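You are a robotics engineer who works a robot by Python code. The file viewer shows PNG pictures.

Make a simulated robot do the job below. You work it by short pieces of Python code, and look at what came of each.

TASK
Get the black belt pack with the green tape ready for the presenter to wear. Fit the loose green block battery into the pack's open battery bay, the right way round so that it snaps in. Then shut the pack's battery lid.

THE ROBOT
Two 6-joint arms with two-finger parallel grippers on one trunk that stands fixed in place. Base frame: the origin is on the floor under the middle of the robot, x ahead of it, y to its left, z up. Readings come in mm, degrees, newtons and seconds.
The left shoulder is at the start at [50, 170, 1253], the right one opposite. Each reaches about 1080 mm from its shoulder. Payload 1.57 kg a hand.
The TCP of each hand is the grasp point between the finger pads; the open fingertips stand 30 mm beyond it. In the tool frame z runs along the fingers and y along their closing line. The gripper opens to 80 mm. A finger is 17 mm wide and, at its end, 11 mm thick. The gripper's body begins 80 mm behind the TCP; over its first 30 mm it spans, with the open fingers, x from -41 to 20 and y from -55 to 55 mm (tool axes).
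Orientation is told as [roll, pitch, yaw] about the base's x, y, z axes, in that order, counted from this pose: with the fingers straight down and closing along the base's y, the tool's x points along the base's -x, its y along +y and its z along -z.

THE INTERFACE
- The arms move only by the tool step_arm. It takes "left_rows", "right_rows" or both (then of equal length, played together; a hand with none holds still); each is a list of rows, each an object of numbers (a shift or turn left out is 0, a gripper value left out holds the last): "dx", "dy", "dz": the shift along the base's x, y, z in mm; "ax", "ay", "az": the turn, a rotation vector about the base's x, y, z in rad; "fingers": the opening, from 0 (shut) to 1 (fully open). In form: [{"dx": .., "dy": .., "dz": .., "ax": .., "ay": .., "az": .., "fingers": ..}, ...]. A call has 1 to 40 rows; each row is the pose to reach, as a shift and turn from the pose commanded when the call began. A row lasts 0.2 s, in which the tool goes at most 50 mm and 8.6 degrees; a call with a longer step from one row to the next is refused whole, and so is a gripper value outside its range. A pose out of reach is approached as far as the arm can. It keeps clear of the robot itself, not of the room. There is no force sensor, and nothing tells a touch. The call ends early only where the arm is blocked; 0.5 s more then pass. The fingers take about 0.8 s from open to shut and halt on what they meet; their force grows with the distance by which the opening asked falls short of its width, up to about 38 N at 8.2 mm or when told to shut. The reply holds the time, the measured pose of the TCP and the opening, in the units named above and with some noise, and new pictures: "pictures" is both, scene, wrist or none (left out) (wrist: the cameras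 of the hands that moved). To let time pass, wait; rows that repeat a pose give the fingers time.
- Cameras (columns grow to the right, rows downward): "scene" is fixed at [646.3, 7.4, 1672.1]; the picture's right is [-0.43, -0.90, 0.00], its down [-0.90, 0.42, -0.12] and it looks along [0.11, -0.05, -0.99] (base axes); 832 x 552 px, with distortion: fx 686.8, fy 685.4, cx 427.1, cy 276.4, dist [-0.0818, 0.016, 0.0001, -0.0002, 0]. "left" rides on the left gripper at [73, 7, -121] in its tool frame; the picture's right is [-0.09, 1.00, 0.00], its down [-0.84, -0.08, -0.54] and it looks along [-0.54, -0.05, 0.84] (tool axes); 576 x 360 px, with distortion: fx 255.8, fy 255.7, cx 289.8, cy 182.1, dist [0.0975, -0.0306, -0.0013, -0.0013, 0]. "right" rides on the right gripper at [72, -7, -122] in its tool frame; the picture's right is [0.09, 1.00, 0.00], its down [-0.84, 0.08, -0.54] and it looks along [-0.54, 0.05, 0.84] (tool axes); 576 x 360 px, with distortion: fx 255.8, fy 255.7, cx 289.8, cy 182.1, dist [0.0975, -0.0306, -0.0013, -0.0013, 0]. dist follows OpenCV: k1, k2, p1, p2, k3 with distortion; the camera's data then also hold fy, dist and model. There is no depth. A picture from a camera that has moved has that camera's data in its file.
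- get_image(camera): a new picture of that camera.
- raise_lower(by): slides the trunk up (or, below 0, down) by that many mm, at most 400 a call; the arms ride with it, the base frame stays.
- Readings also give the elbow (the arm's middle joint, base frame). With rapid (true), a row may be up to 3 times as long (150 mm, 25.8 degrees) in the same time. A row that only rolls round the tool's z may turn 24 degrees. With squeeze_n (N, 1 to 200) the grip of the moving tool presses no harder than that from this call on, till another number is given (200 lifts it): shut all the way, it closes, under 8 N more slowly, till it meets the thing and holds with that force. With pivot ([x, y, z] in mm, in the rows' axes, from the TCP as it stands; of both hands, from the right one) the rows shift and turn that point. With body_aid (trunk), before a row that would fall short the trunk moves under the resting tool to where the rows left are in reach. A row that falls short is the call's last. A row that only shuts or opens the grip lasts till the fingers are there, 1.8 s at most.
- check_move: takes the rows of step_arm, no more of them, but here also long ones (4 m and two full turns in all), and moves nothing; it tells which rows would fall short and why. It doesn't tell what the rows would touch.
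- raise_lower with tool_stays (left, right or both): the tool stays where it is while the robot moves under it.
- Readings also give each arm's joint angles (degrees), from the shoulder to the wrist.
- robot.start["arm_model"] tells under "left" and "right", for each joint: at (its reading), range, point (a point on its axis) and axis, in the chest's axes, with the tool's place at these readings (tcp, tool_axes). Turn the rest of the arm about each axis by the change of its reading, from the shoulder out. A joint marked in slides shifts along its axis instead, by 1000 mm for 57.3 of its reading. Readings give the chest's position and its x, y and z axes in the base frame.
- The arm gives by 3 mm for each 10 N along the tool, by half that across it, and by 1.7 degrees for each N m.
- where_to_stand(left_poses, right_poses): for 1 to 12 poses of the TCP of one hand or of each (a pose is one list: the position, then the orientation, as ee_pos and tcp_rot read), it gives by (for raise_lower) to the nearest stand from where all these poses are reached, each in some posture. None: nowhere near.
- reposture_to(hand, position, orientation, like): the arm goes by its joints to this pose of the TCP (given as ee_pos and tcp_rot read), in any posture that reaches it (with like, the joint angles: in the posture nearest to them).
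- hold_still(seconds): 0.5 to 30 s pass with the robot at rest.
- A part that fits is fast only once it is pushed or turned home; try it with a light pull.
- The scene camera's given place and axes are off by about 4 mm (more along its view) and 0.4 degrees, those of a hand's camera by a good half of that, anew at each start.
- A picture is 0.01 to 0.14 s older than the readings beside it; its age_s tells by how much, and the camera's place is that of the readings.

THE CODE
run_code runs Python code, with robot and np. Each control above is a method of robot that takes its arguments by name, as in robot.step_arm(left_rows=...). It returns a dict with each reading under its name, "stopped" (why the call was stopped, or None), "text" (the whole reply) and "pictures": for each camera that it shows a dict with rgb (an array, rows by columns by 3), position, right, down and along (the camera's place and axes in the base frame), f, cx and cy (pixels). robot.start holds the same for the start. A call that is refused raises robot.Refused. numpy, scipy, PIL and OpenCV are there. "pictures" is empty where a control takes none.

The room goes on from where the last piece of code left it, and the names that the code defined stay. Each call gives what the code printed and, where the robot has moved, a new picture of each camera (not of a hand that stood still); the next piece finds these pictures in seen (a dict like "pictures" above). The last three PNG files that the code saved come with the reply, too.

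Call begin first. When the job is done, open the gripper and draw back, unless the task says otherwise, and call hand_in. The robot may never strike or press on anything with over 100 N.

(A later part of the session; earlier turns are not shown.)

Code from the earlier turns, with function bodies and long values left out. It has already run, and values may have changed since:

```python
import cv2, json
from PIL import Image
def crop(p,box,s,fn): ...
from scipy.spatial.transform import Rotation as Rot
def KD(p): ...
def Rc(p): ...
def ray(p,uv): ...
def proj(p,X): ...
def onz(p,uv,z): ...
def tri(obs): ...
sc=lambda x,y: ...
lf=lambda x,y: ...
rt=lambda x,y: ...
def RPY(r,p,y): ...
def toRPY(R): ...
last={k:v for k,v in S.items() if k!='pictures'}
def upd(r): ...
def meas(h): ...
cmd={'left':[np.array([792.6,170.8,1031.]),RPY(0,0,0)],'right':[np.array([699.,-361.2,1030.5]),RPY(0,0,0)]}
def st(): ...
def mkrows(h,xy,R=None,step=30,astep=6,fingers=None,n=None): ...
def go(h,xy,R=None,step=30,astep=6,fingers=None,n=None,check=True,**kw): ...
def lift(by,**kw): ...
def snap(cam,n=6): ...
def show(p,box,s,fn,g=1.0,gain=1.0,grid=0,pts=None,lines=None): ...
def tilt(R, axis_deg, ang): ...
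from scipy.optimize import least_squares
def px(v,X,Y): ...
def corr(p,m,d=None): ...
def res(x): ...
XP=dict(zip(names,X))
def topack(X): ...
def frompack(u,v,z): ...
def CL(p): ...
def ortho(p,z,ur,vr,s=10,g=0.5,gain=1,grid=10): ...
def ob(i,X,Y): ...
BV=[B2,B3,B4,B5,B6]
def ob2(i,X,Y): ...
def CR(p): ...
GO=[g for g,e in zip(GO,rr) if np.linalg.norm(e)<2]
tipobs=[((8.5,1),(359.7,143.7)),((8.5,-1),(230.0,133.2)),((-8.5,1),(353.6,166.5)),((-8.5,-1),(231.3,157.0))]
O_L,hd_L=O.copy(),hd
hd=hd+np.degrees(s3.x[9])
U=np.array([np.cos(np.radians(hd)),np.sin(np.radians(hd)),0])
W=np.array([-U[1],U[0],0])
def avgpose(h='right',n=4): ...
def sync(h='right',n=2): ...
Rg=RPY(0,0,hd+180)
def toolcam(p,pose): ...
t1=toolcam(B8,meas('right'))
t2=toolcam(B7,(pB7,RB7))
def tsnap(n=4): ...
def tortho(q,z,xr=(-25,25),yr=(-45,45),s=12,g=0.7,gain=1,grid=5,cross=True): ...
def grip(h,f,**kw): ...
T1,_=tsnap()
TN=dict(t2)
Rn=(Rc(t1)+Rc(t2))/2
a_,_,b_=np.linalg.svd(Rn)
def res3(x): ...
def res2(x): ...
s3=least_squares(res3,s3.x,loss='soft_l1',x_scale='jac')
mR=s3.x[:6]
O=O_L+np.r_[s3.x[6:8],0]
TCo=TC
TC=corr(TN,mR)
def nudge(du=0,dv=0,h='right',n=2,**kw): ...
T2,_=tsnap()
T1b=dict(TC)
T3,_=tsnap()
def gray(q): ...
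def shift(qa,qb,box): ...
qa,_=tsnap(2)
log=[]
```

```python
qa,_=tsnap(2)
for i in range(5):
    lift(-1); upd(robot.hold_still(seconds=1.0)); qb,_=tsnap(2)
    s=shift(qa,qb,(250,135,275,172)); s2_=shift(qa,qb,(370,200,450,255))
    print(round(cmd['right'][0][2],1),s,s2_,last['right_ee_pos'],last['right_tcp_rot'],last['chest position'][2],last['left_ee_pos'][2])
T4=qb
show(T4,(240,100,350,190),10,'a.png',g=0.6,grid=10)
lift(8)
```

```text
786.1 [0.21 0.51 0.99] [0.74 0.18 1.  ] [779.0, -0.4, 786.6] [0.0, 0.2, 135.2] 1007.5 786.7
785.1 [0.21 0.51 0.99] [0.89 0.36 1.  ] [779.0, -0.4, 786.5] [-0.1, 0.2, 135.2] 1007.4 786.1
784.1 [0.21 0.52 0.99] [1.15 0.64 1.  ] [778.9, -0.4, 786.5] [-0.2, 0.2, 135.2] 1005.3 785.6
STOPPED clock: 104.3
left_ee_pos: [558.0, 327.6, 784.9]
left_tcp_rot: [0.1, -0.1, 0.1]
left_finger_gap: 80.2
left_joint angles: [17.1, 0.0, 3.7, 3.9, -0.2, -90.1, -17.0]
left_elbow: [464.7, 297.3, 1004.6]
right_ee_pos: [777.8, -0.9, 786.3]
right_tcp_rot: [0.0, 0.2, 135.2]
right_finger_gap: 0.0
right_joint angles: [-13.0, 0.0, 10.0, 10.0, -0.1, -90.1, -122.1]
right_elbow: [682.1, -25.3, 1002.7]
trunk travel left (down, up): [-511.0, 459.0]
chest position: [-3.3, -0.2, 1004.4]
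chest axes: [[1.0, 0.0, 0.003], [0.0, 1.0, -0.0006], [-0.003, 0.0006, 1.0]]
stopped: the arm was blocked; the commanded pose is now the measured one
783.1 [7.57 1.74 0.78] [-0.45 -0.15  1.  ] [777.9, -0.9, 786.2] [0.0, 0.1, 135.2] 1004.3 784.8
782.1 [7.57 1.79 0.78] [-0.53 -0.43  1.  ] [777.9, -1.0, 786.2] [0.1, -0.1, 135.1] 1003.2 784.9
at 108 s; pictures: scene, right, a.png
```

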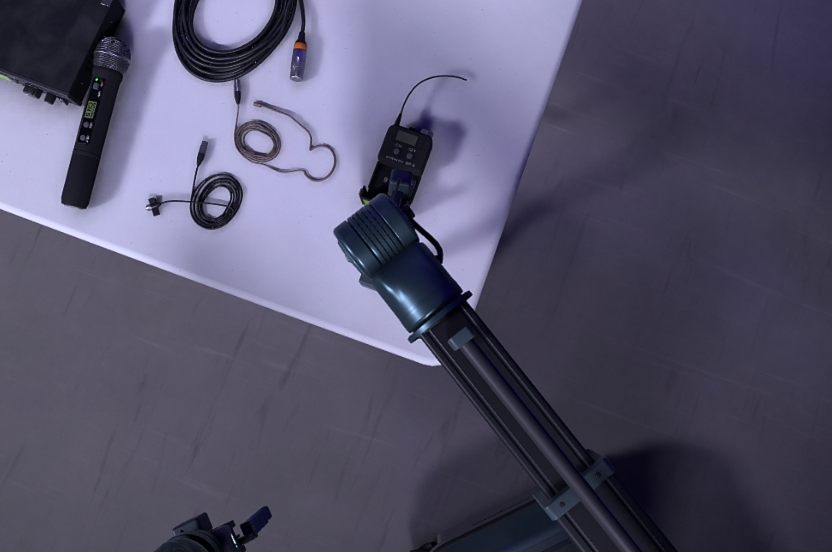

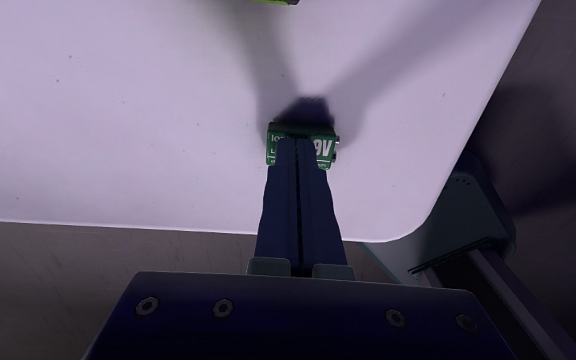

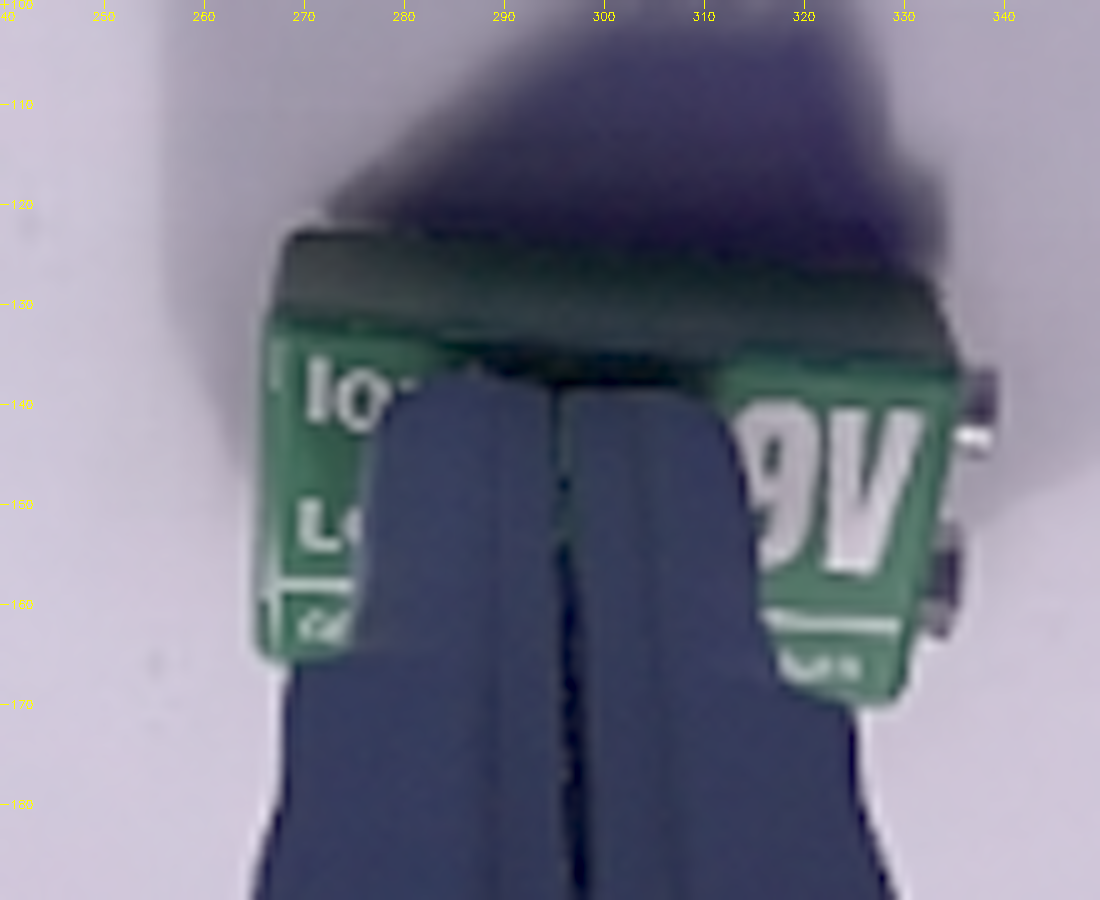

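```python
def lift(by,**kw):
    r=upd(robot.raise_lower(by=float(by),**kw))
    for h in cmd: cmd[h][0]=cmd[h][0]+[0,0,by]
    if r['stopped']:
        print('STOPPED',r['text'])
        for h in cmd: cmd[h]=list(meas(h))
        raise RuntimeError('stopped')
    return r
st()
def res4(x): return np.r_[res3(x),(x[8]-0.6)/0.2]
s4=least_squares(res4,s3.x,loss='soft_l1',x_scale='jac')
mR=s4.x[:6]; print('mount',mR[:3],np.degrees(mR[3:]),'t',s4.x[6:9],'yaw',np.degrees(s4.x[9]),s4.x[40]); print(res3(s4.x)[-8:]*.5)
O=O_L+np.r_[s4.x[6:8],0]; dzR=0.6; TC=corr(TN,mR); print(TC['position'])
lift(6)
grip('right',0.8)
sync('left',1); sync('right',1); 
go('right',cmd['right'][0]-4.5*W,Rg,n=2); upd(robot.hold_still(seconds=1)); st()
T5,_=tsnap()
zt=cmd['right'][0][2]-756.5; print(zt)
Image.fromarray(tortho(T5,zt)).save('a.png')
```

```text
t 108.0 stopped None chest [2.1, 1.9, 1010.5]
  left [560.8, 328.2, 788.6] [0.2, 0.2, 0.1] gap 80.2 q [17.0, 0.0, 3.7, 3.9, -0.2, -90.1, -16.9] cmd [560. 330. 790.] [0. 0. 0.]
  right [782.5, -1.7, 790.1] [0.2, -0.2, 135.1] gap 0.0 q [-13.0, 0.0, 10.0, 10.1, 0.0, -90.1, -122.2] cmd [777.91  -1.08 790.09] [  0.     0.   135.17]
mount [-1.46 -1.78  0.52] [ 0.45  0.39 -0.02] t [0.95 0.88 0.52] yaw 0.029161273658261277 40.76132634525881
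[ 0.03 -0.42  0.15 -0.74 -0.02  0.08  0.04 -0.11]
[  73.38   -8.67 -120.4 ]
t 112.8 stopped None chest [1.0, -0.2, 1016.9]
  left [561.4, 327.9, 796.3] [0.2, 0.2, 0.1] gap 80.2 q [17.0, 0.0, 3.7, 3.9, -0.2, -90.0, -17.0] cmd [561.4 327.9 796.3] [0.2 0.2 0.1]
  right [778.5, -3.5, 795.6] [-0.3, 0.3, 135.2] gap 64.3 q [-12.9, 0.0, 9.8, 9.9, 0.0, -89.6, -122.3] cmd [777.93  -4.19 796.9 ] [  0.     0.   135.17]
40.398324607678546
at 113 s; pictures: scene, right, left, a.png
```

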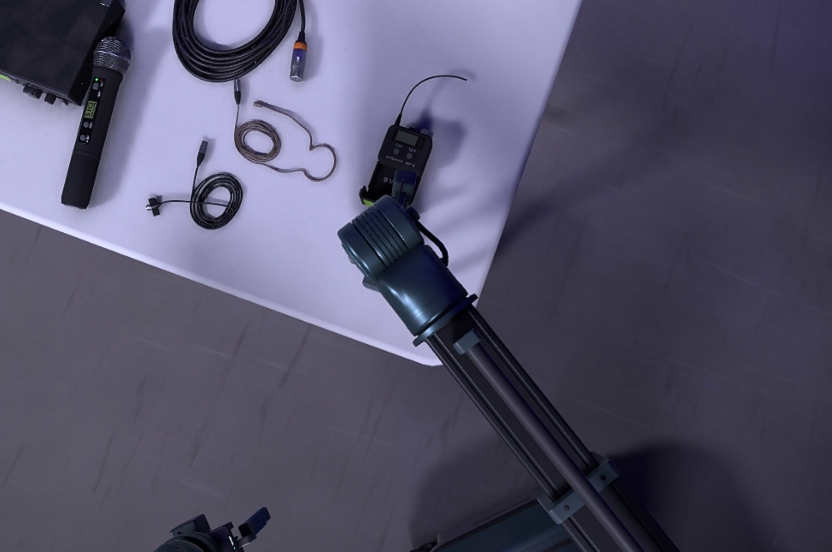

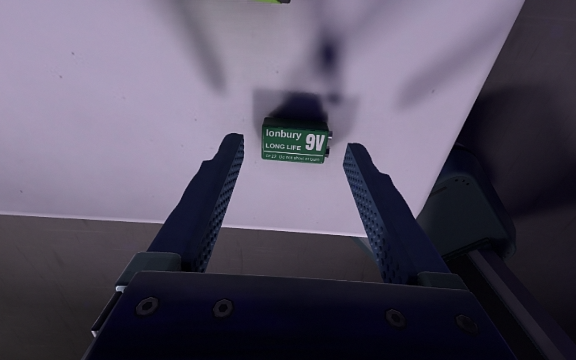

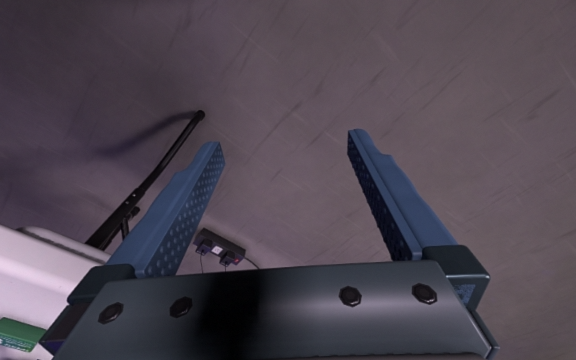

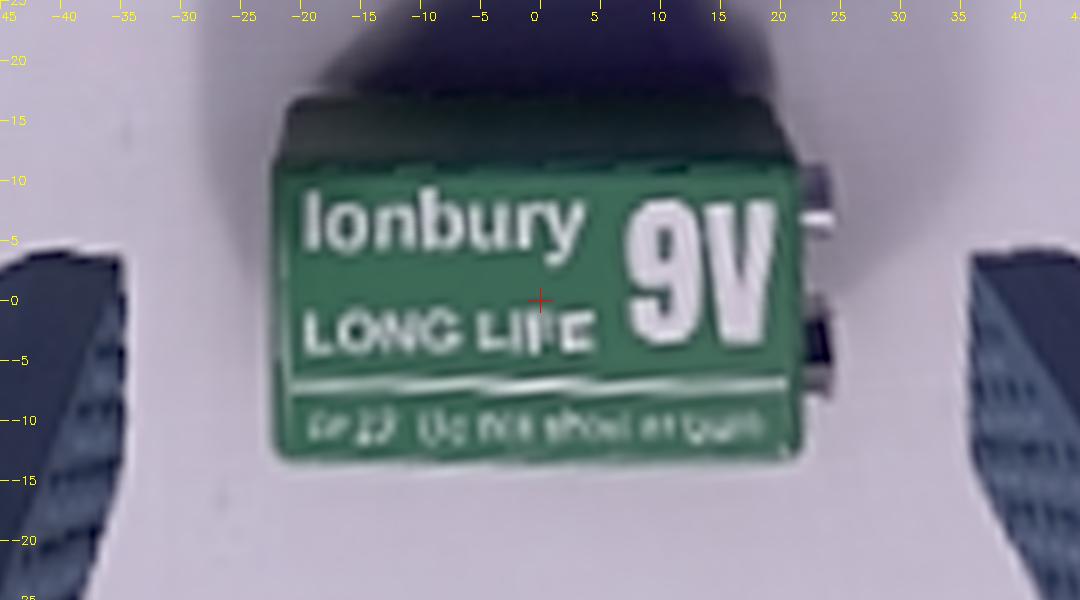

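```python
nudge(du=-0.7,dv=-1.2); lift(-16.7); upd(robot.hold_still(seconds=1)); st()
T6,_=tsnap()
r=grip('right',0.0,squeeze_n=18); upd(robot.hold_still(seconds=1)); st()
T7,_=tsnap()
Image.fromarray(np.vstack([tortho(T6,23),tortho(T7,23)])).save('a.png')
```

```text
t 115.2 stopped None chest [2.0, -0.3, 1001.3]
  left [560.0, 327.4, 780.1] [0.2, 0.2, 0.1] gap 80.2 q [17.1, 0.0, 3.7, 3.9, -0.2, -90.0, -17.0] cmd [561.4 327.9 779.6] [0.2 0.2 0.1]
  right [777.0, -4.6, 778.4] [-0.3, 0.3, 135.2] gap 64.3 q [-12.8, 0.0, 9.8, 9.8, 0.0, -89.6, -122.3] cmd [776.59  -4.55 780.2 ] [  0.     0.   135.17]
t 118.3 stopped None chest [2.0, -0.3, 1001.3]
  left [560.0, 327.4, 780.1] [0.2, 0.2, 0.1] gap 80.2 q [17.1, 0.0, 3.7, 3.9, -0.2, -90.0, -17.0] cmd [561.4 327.9 779.6] [0.2 0.2 0.1]
  right [777.1, -4.5, 778.4] [0.1, 0.0, 135.2] gap 47.2 q [-12.8, 0.0, 9.8, 9.9, -0.1, -89.9, -122.3] cmd [776.59  -4.55 780.2 ] [  0.     0.   135.17]
at 118 s; pictures: scene, right, left, a.png
```

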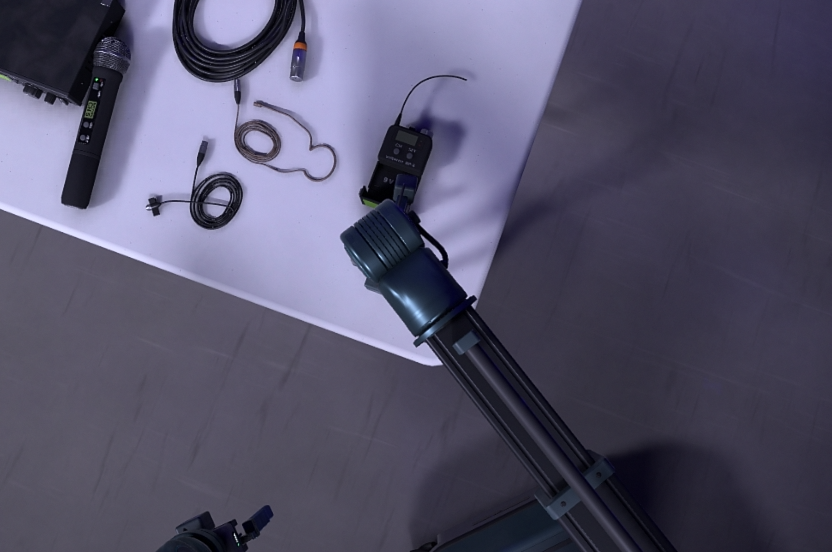

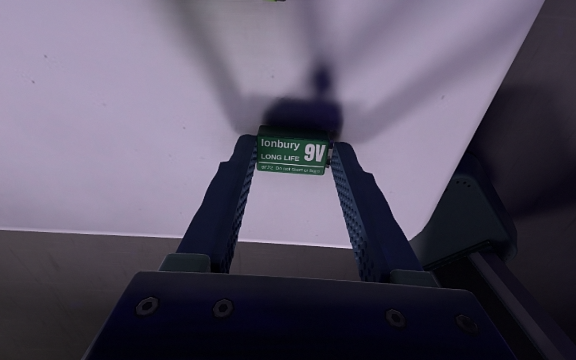

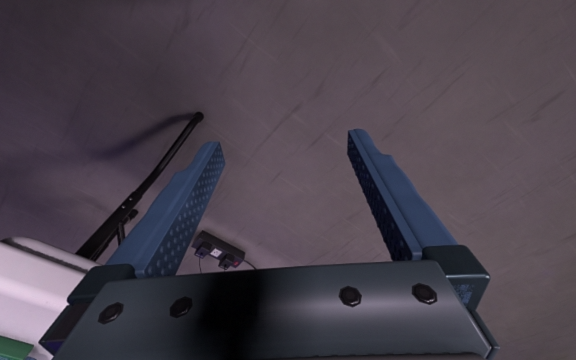

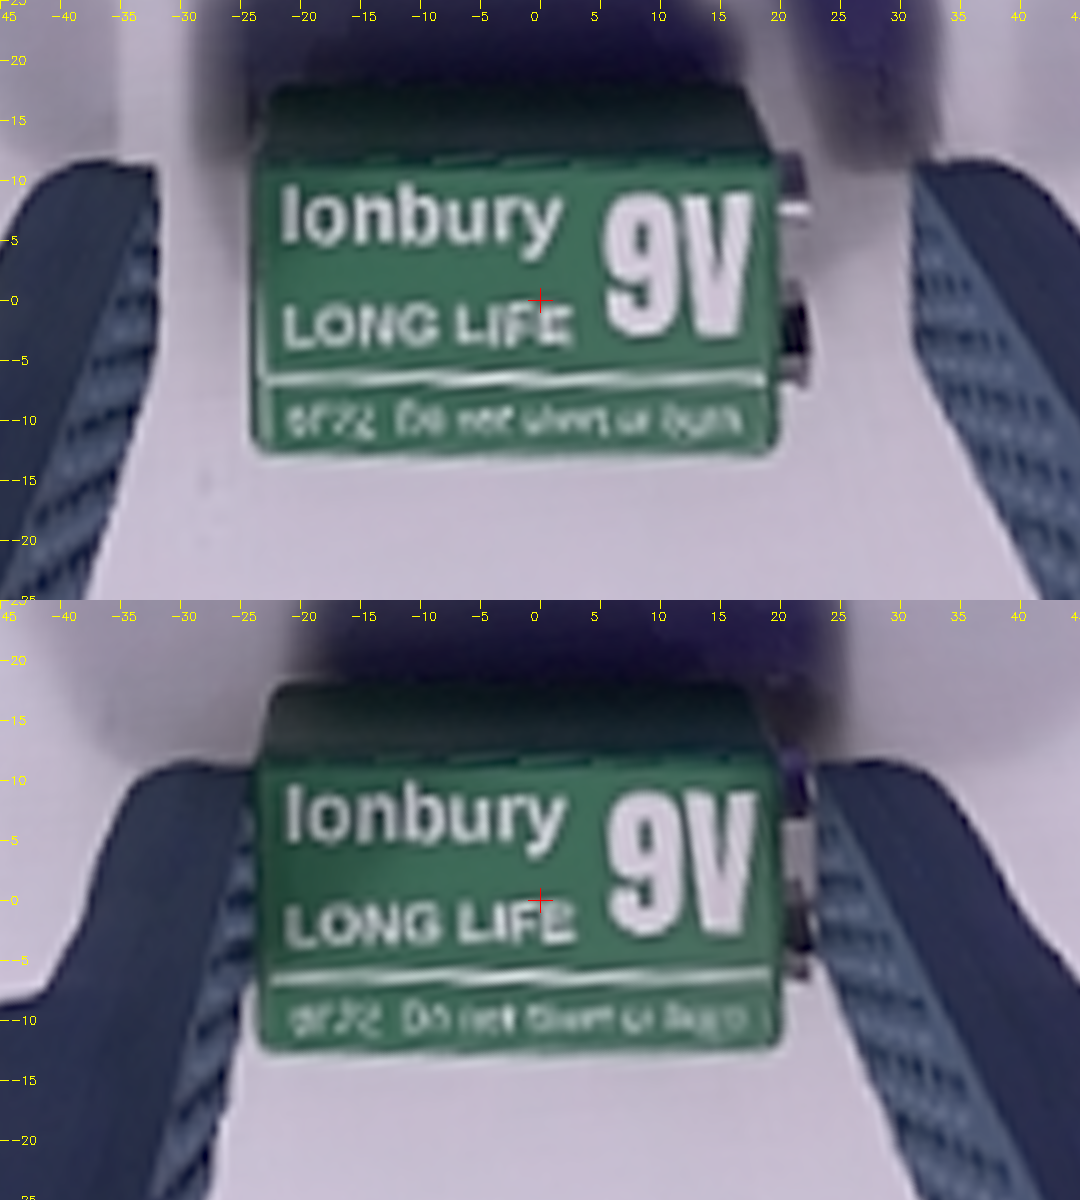

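```python
lift(10); q,_=tsnap(); print(shift(T7,q,(262,138,322,172)))
assert np.abs(shift(T7,q,(262,138,322,172))[:2]).max()<1.5
lift(60); 
go('right',frompack(0,1.5,0),Rg,step=15); upd(robot.hold_still(seconds=1)); st()
T8,W8=tsnap(); print(shift(T7,T8,(262,138,322,172)))
show(T8,(220,30,370,190),7,'a.png',g=0.55,grid=10)
```

```text
[-0.01 -0.06  0.99]
t 124.1 stopped None chest [0.9, -0.6, 1071.4]
  left [560.6, 327.5, 850.2] [0.2, 0.2, 0.1] gap 80.2 q [17.1, 0.0, 3.7, 3.9, -0.2, -90.0, -17.0] cmd [561.4 327.9 849.6] [0.2 0.2 0.1]
  right [896.2, -54.9, 849.6] [0.1, -0.1, 135.1] gap 47.2 q [-7.7, 0.0, 12.9, 13.0, -0.1, -90.0, -127.4] cmd [894.04 -55.82 850.2 ] [  0.     0.   135.17]
[-0.02 -0.04  0.99]
at 124 s; pictures: scene, right, left, a.png
```

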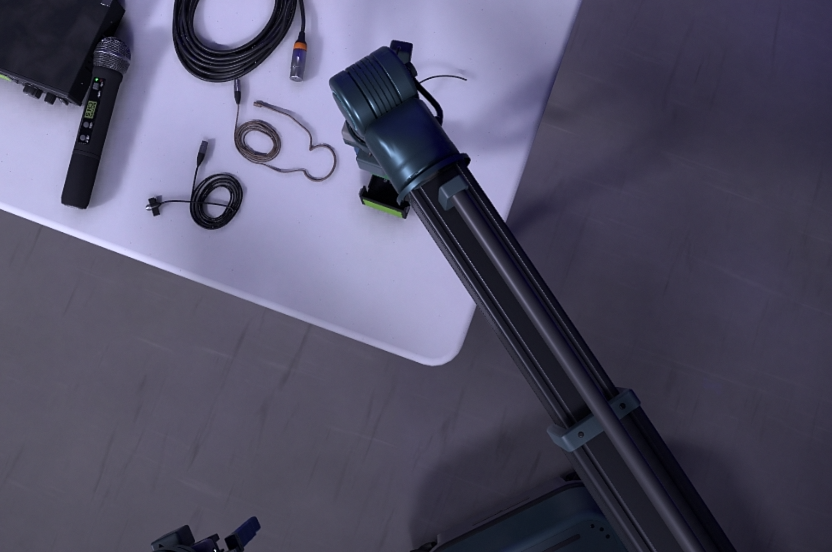

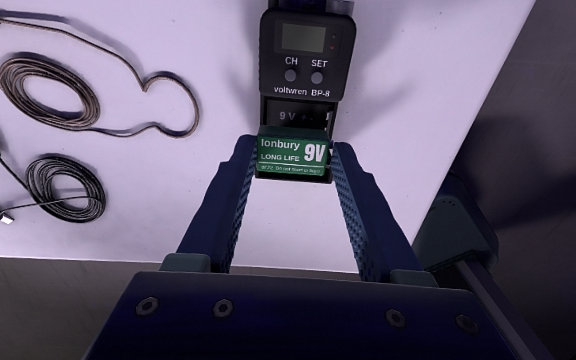

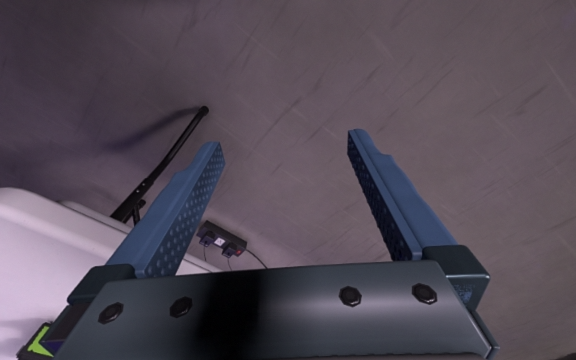

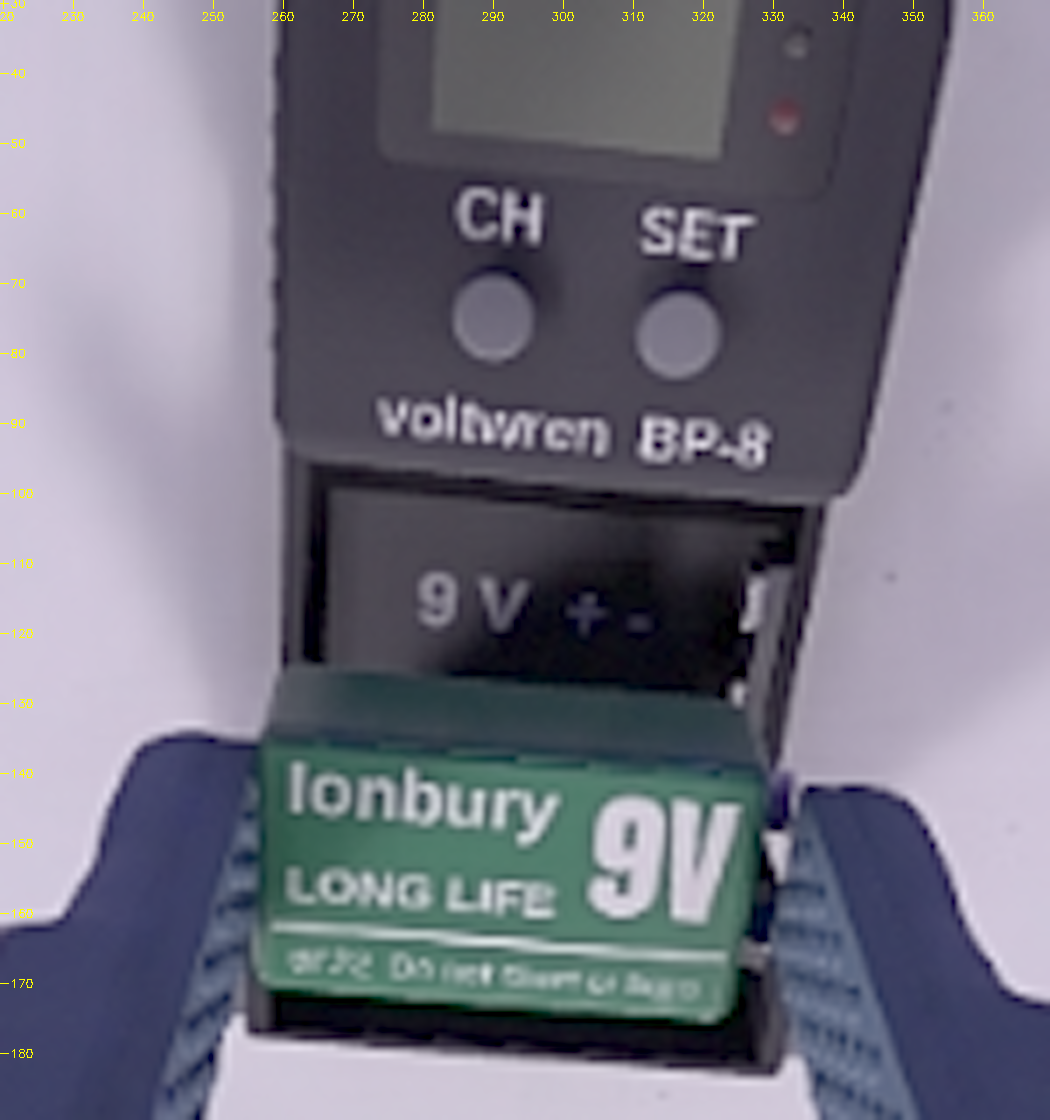

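```python
def locate(q,ztcp,guess=(0,1.5),verbose=True):
    zb=ztcp-774.9; s=10; out=[]
    for vb in (9.5,-9.5):
        x0=36.6-guess[0]; y0=-(vb-guess[1])
        for it in range(3):
            a=tortho(q,zb,(x0-6.5,x0+6.5),(y0-6.5,y0+6.5),s,g=1,grid=0).astype(float).mean(2)
            a=cv2.GaussianBlur(a,(0,0),2)
            c=np.median(a[50:80,50:80]); yy,xx=np.mgrid[:a.shape[0],:a.shape[1]]
            rr=np.hypot(yy-64.5,xx-64.5); bg=np.median(a[(rr>55)&(rr<64)])
            m=(a>(c+bg)/2).astype(np.uint8); n,lab,stt,cen=cv2.connectedComponentsWithStats(m)
            k=lab[65,65]; cx,cy=cen[k]
            y0+=(cx+.5)/s-6.5; x0-=(cy+.5)/s-6.5
        out.append((x0,y0,2*np.sqrt(stt[k,4]/np.pi)/s))
    out=np.array(out); mid=out.mean(0); d=out[1]-out[0]
    res=dict(u=36.6-mid[0],v=mid[1],sep=np.hypot(d[0],d[1]),ang=np.degrees(np.arctan2(d[0],d[1])),dia=mid[2])
    if verbose: print({k:round(float(v),2) for k,v in res.items()})
    return res
zoff=-0.6
def ztcp(): return cmd['right'][0][2]+zoff
locate(T8,ztcp())
a=tortho(T8,ztcp()-752.6,(-20,25),(-40,40),12,g=0.5,gain=1.5)
lift(-35); upd(robot.hold_still(seconds=1)); st()
T9,_=tsnap(); locate(T9,ztcp())
b=tortho(T9,ztcp()-762.4,(-20,25),(-40,40),12,g=0.5,gain=1.5)
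Image.fromarray(np.vstack([a,b])).save('a.png')
```

```text
{'u': 0.68, 'v': 3.21, 'sep': 18.86, 'ang': 0.17, 'dia': 7.81}
t 126.2 stopped None chest [2.0, 1.1, 1035.1]
  left [559.6, 328.2, 814.6] [0.2, 0.2, 0.1] gap 80.2 q [17.1, 0.0, 3.7, 3.9, -0.2, -90.0, -17.0] cmd [561.4 327.9 814.6] [0.2 0.2 0.1]
  right [896.4, -54.4, 814.4] [0.1, -0.1, 135.1] gap 47.2 q [-7.7, 0.0, 12.9, 13.0, -0.1, -90.0, -127.4] cmd [894.04 -55.82 815.2 ] [  0.     0.   135.17]
{'u': 0.35, 'v': 3.82, 'sep': 19.2, 'ang': -0.15, 'dia': 7.73}
at 126 s; pictures: scene, right, left, a.png
```

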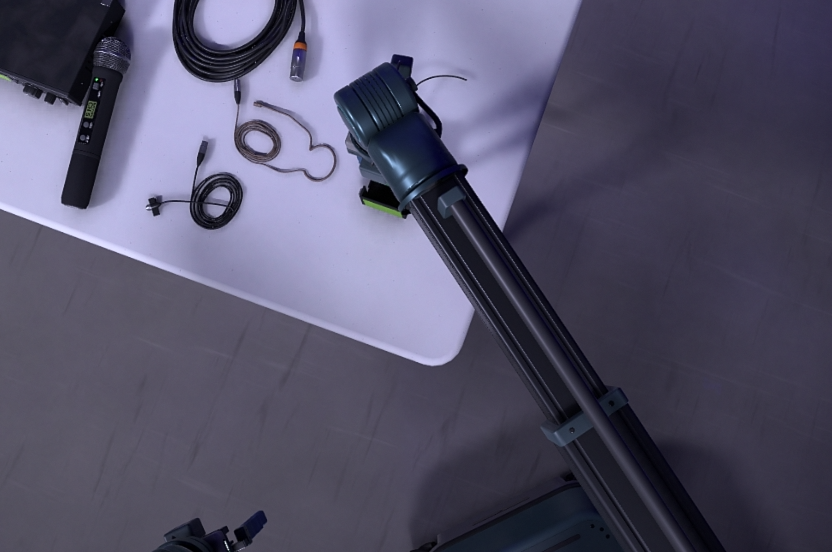

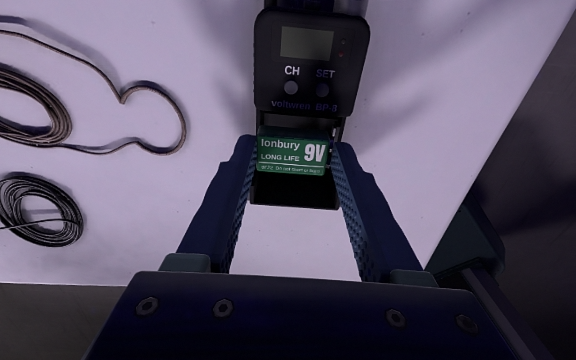

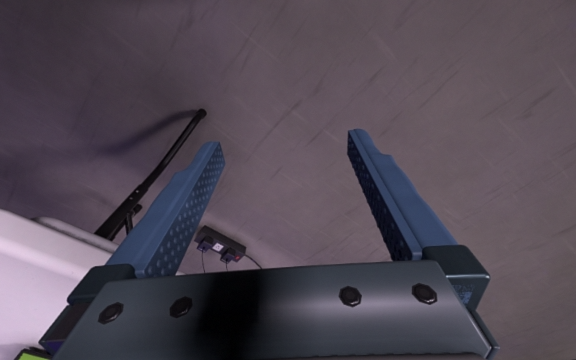

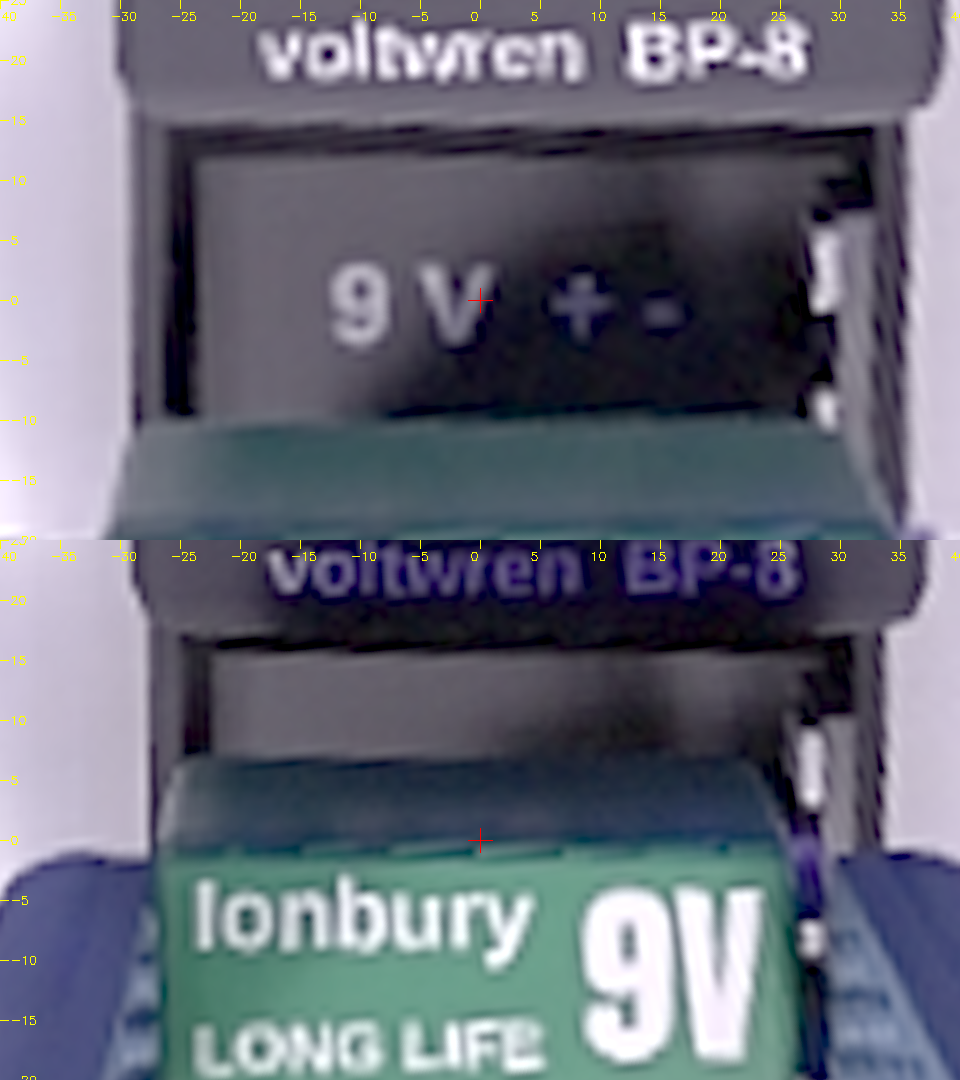

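```python
nudge(du=-0.2,dv=-1.8); lift(-10); upd(robot.hold_still(seconds=1)); st()
T10,_=tsnap(); locate(T10,ztcp()); print(shift(T7,T10,(262,138,322,172)))
b=tortho(T10,ztcp()-762.4,(-20,25),(-40,40),12,g=0.5,gain=1.5)
Image.fromarray(b).save('a.png')
```

```text
t 129.4 stopped None chest [1.7, 0.2, 1025.5]
  left [560.2, 328.2, 805.3] [0.2, 0.2, 0.1] gap 80.2 q [17.1, 0.0, 3.7, 3.9, -0.2, -90.0, -17.0] cmd [561.4 327.9 804.6] [0.2 0.2 0.1]
  right [893.7, -55.9, 804.6] [0.1, -0.1, 135.1] gap 47.2 q [-7.7, 0.0, 12.9, 12.9, -0.1, -90.0, -127.5] cmd [892.63 -56.95 805.2 ] [  0.     0.   135.17]
{'u': 0.28, 'v': 1.91, 'sep': 19.0, 'ang': -2.57, 'dia': 7.36}
[-0.03 -0.03  0.99]
at 129 s; pictures: scene, right, left, a.png
```

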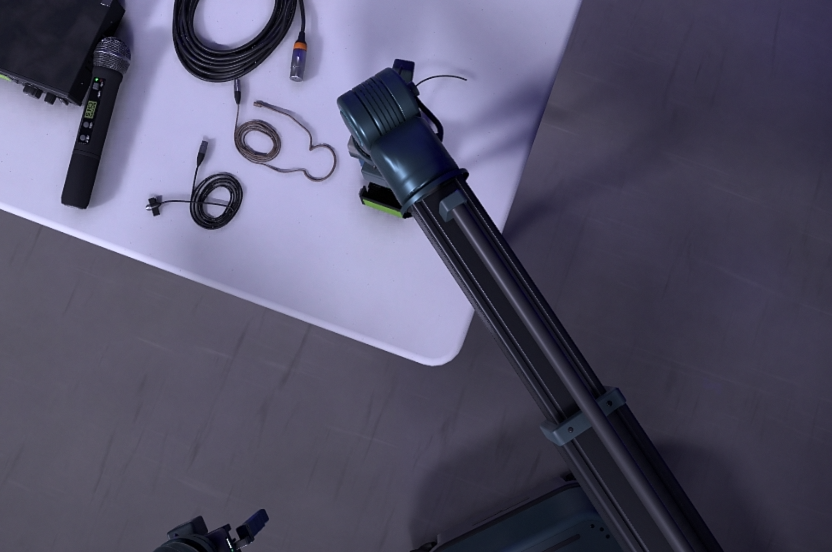

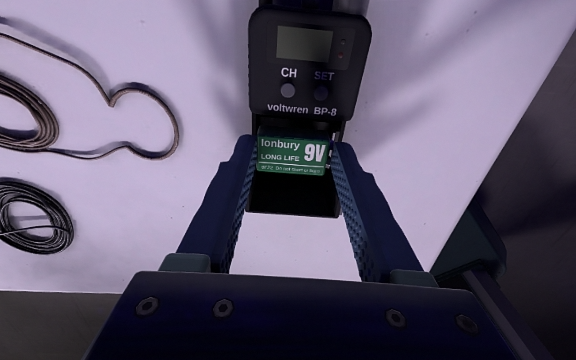

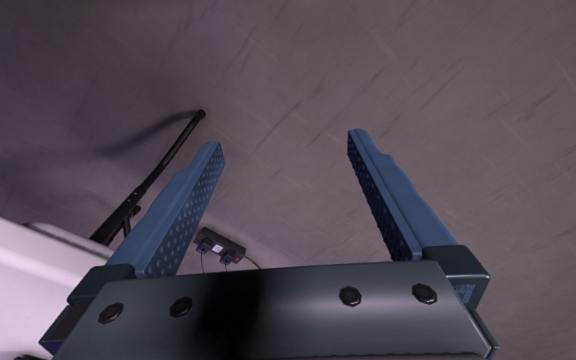

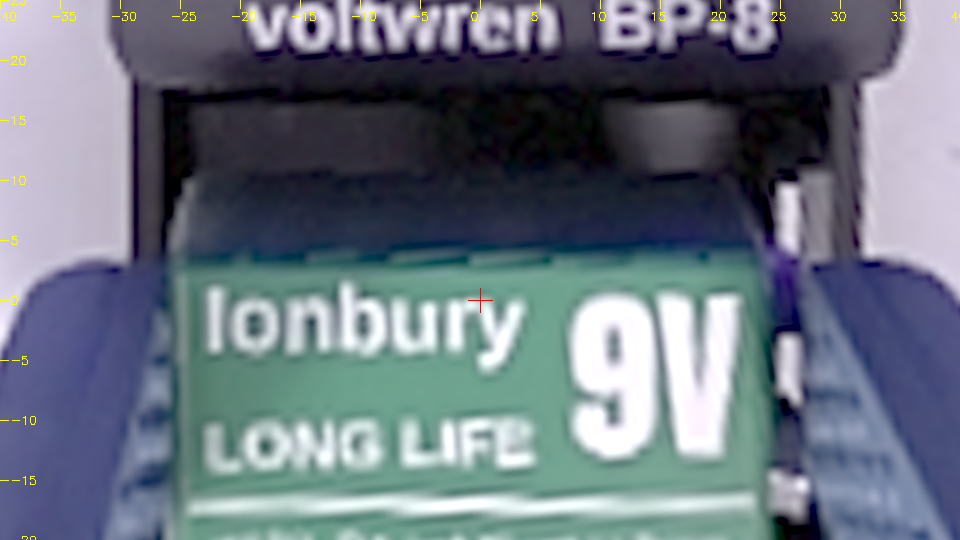

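```python
def plane_shift(qa,za,qb,zb,xr,yr,s=5,m=6):
    A=tortho(qa,za,xr,yr,s,g=.5,grid=0).astype(np.float32).mean(2)
    B=tortho(qb,zb,(xr[0]-m,xr[1]+m),(yr[0]-m,yr[1]+m),s,g=.5,grid=0).astype(np.float32).mean(2)
    hp=lambda a:a-cv2.GaussianBlur(a,(0,0),2*s)
    A,B=hp(A),hp(B)
    rr=cv2.matchTemplate(B,A,cv2.TM_CCOEFF_NORMED); _,c,_,l=cv2.minMaxLoc(rr)
    def sub(a,b,c): return .5*(a-c)/(a-2*b+c)
    lx,ly=l
    if 0<lx<rr.shape[1]-1 and 0<ly<rr.shape[0]-1:
        lx,ly=lx+sub(*rr[l[1],l[0]-1:l[0]+2]),ly+sub(*rr[l[1]-1:l[1]+2,l[0]])
    return np.array([-(ly/s-m),lx/s-m,c])
zref=ztcp(); Tref=T10
def track(q):
    a=plane_shift(Tref,zref-773.5,q,ztcp()-773.5,(40,68),(-20,26))
    b=plane_shift(Tref,zref-741.5,q,ztcp()-741.5,(-5,55),(-115,-65))
    return a,b
for d in (-3,-2,-2,-1.5,-1.5):
    lift(d); upd(robot.hold_still(seconds=0.7)); q,_=tsnap(3)
    a,b=track(q); sb=shift(T7,q,(262,138,322,172))
    print(round(ztcp(),1),'pack',a,'table',b,'bat',sb,last['right_ee_pos'],last['right_tcp_rot'],last['chest axes'][0])
    if np.abs(sb[:2]).max()>0.6 or np.abs(a[:2]-b[:2]).max()>1.0: break
T11=q
Image.fromarray(tortho(q,ztcp()-762.4,(-20,25),(-40,40),12,g=0.5,gain=1.5)).save('a.png')
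```

```text
801.6 pack [ 0.26 -0.48  0.91] table [ 0.23 -0.44  0.97] bat [-0.02 -0.04  0.99] [894.0, -57.2, 801.9] [0.1, -0.1, 135.1] [1.0, 0.0, -0.0016]
799.6 pack [0.   0.29 0.91] table [-0.04  0.35  0.96] bat [-0.02 -0.05  0.99] [894.4, -56.8, 800.5] [0.1, -0.1, 135.1] [1.0, 0.0, -0.0016]
797.6 pack [0.19 0.33 0.91] table [0.22 0.55 0.97] bat [-0.02 -0.06  0.99] [894.0, -57.9, 798.7] [0.1, -0.1, 135.1] [1.0, 0.0, -0.0016]
796.1 pack [-0.15 -0.39  0.91] table [-0.13 -0.16  0.96] bat [-0.02 -0.07  0.99] [894.5, -56.6, 796.4] [0.1, -0.1, 135.1] [1.0, 0.0, -0.0016]
794.6 pack [-0.27 -0.07  0.94] table [-0.39 -0.04  0.96] bat [-0.03 -0.07  0.99] [894.1, -57.4, 794.4] [0.1, -0.1, 135.1] [1.0, 0.0, -0.0016]
at 137 s; pictures: scene, right, left, a.png
```

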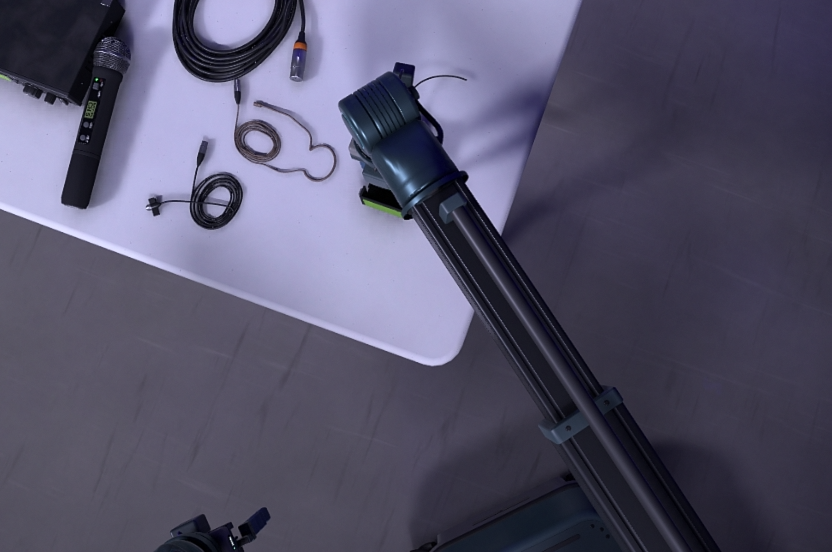

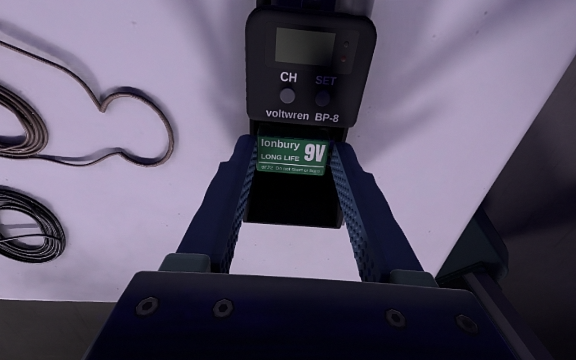

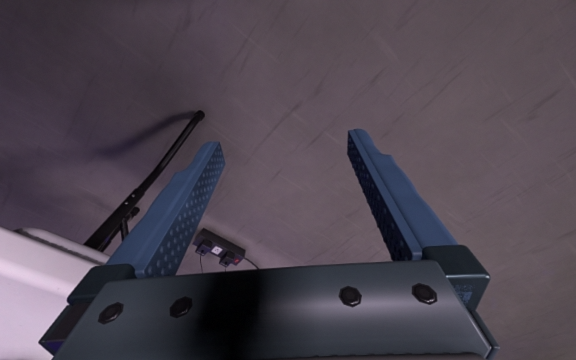

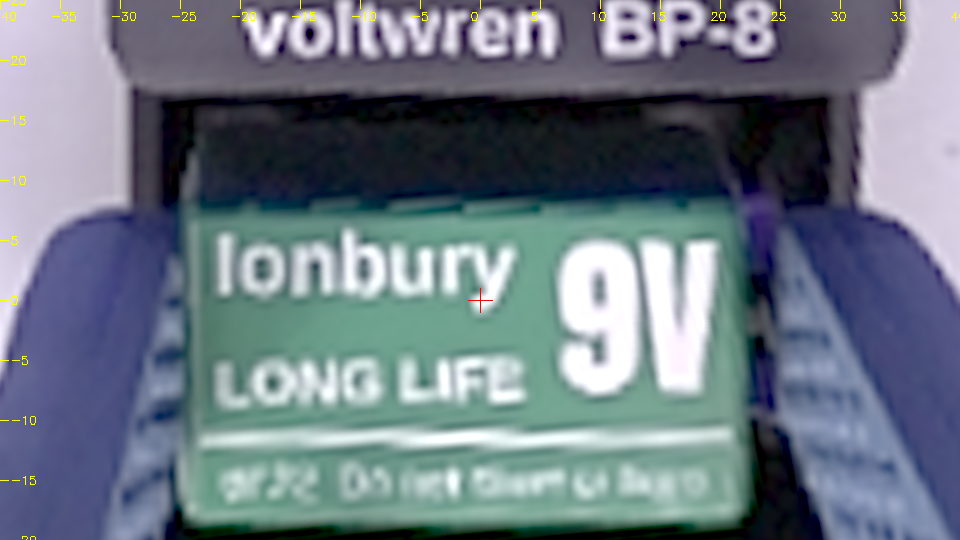

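```python
for d in (-1,-1,-1,-1):
    lift(d); upd(robot.hold_still(seconds=0.7)); q,_=tsnap(3)
    a,b=track(q); sb=shift(T7,q,(262,138,322,172))
    print(round(ztcp(),1),'pack',a,'table',b,'bat',sb,last['right_ee_pos'],last['right_tcp_rot'],last['chest axes'][0],last['right_finger_gap'])
    if np.abs(sb[:2]).max()>0.4 or np.abs(a[:2]-b[:2]).max()>0.7 or last['chest axes'][0][2]>-0.0011: break
T12=q
Image.fromarray(tortho(q,ztcp()-769,(-25,25),(-40,40),12,g=0.5,gain=1.5)).save('a.png')
```

```text
793.6 pack [ 0.03 -0.59  0.95] table [-0.   -0.61  0.96] bat [-0.02 -0.08  0.98] [893.3, -56.7, 792.0] [0.1, -0.1, 135.1] [1.0, 0.0, -0.0016] 47.2
792.6 pack [ 0.12 -0.27  0.93] table [ 0.09 -0.18  0.97] bat [-0.02 -0.06  0.98] [893.7, -56.8, 793.3] [0.1, 0.0, 135.2] [1.0, 0.0, -0.0016] 47.2
791.6 pack [-0.14 -0.07  0.94] table [-0.22 -0.02  0.97] bat [-0.03 -0.07  0.98] [895.1, -57.7, 792.1] [0.1, -0.1, 135.1] [1.0, 0.0, -0.0016] 47.2
790.6 pack [ 0.08 -0.13  0.57] table [-0.49 -0.69  0.97] bat [ 0.01 -0.11  0.98] [894.2, -57.4, 791.4] [0.3, 0.3, 135.1] [1.0, 0.0, -0.0013] 47.2
at 142 s; pictures: scene, right, left, a.png
```

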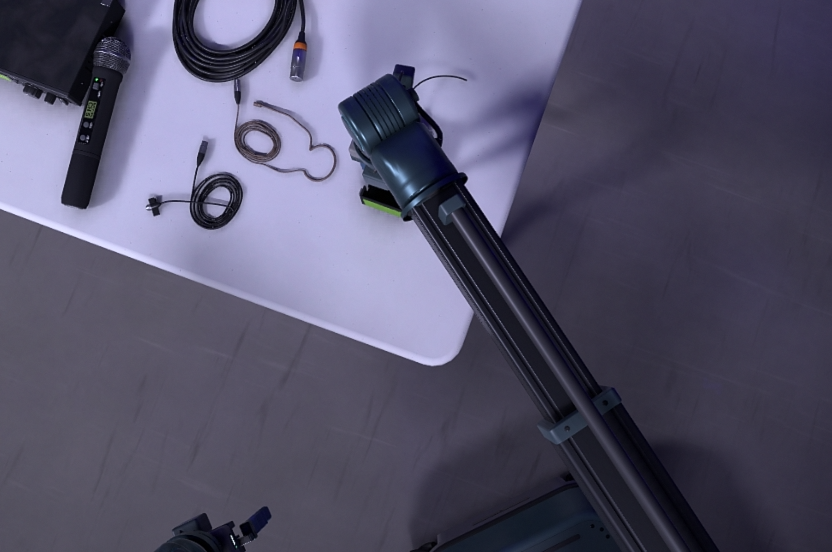

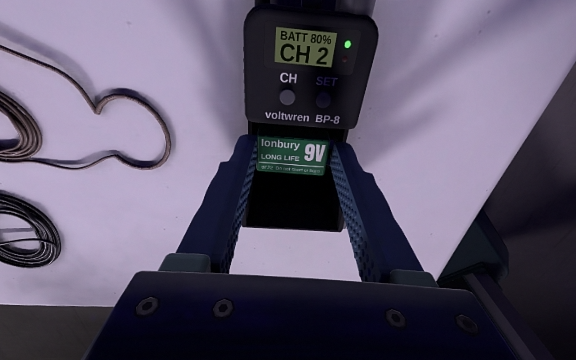

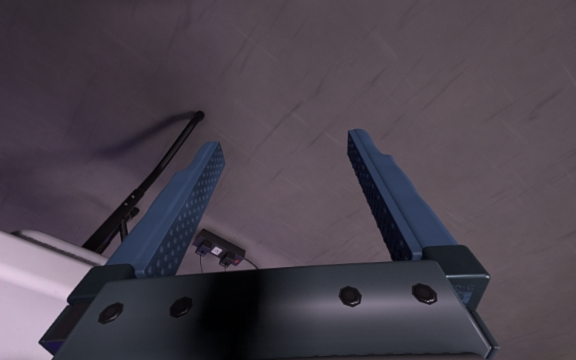

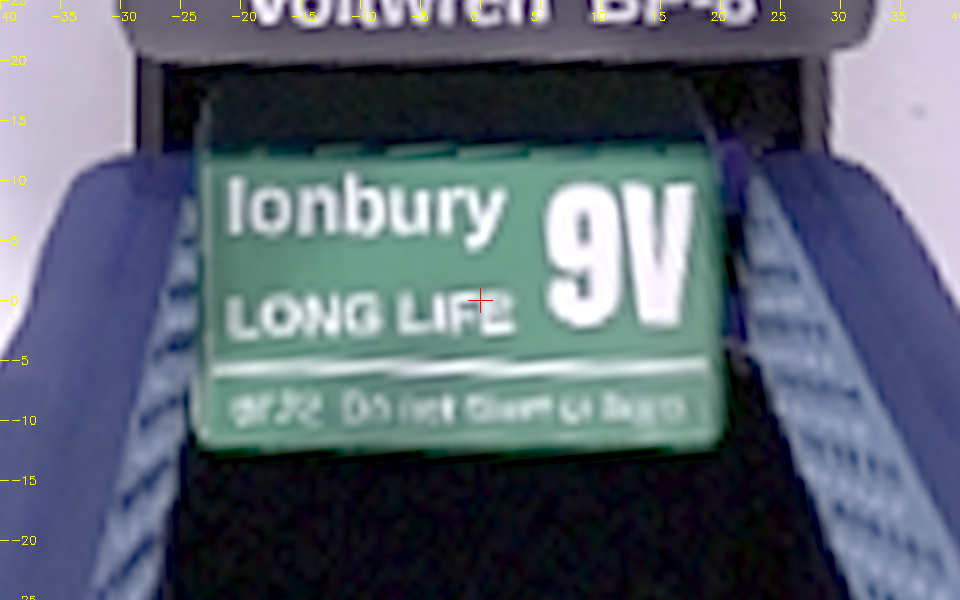

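```python
lift(4); upd(robot.hold_still(seconds=0.7)); q,_=tsnap(3)
print('bat in hand',shift(T12,q,(262,138,322,172)),'pack text in picture',shift(T12,q,(255,100,350,128)),'display',shift(T12,q,(270,22,360,70)),'table',shift(T12,q,(80,80,185,175)))
st()
T13=q
a=np.hstack([np.asarray(t['rgb'])[0:250,200:400] for t in (T12,T13)])
show({'rgb':a},(0,0,400,250),3,'a.png',g=0.6)
lift(-3.3); upd(robot.hold_still(seconds=0.7)); q,_=tsnap(3); T14=q
print('bat in hand',shift(T12,q,(262,138,322,172)),'pack text in picture',shift(T12,q,(255,100,350,128)),'display',shift(T12,q,(270,22,360,70)),'table',shift(T12,q,(80,80,185,175)),last['chest axes'][0])
```

```text
bat in hand [-0.04 -0.02  1.  ] pack text in picture [-0.01 -0.07  1.  ] display [-0.06 -0.07  1.  ] table [ 3.24 -3.35  0.99]
t 143.8 stopped None chest [2.1, 0.2, 1015.9]
  left [561.3, 326.9, 793.7] [0.2, 0.2, 0.1] gap 80.2 q [17.0, 0.0, 3.7, 3.9, -0.2, -90.0, -17.0] cmd [561.4 327.9 794.6] [0.2 0.2 0.1]
  right [893.7, -55.8, 793.7] [0.1, 0.1, 135.1] gap 47.2 q [-7.7, 0.0, 12.9, 12.9, -0.1, -90.0, -127.5] cmd [892.63 -56.95 795.2 ] [  0.     0.   135.17]
bat in hand [-0.04 -0.02  1.  ] pack text in picture [-0.03 -0.1   1.  ] display [-0.05 -0.09  1.  ] table [ 1.78 -1.39  1.  ] [1.0, 0.0, -0.0017]
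at 145 s; pictures: scene, a.png
```

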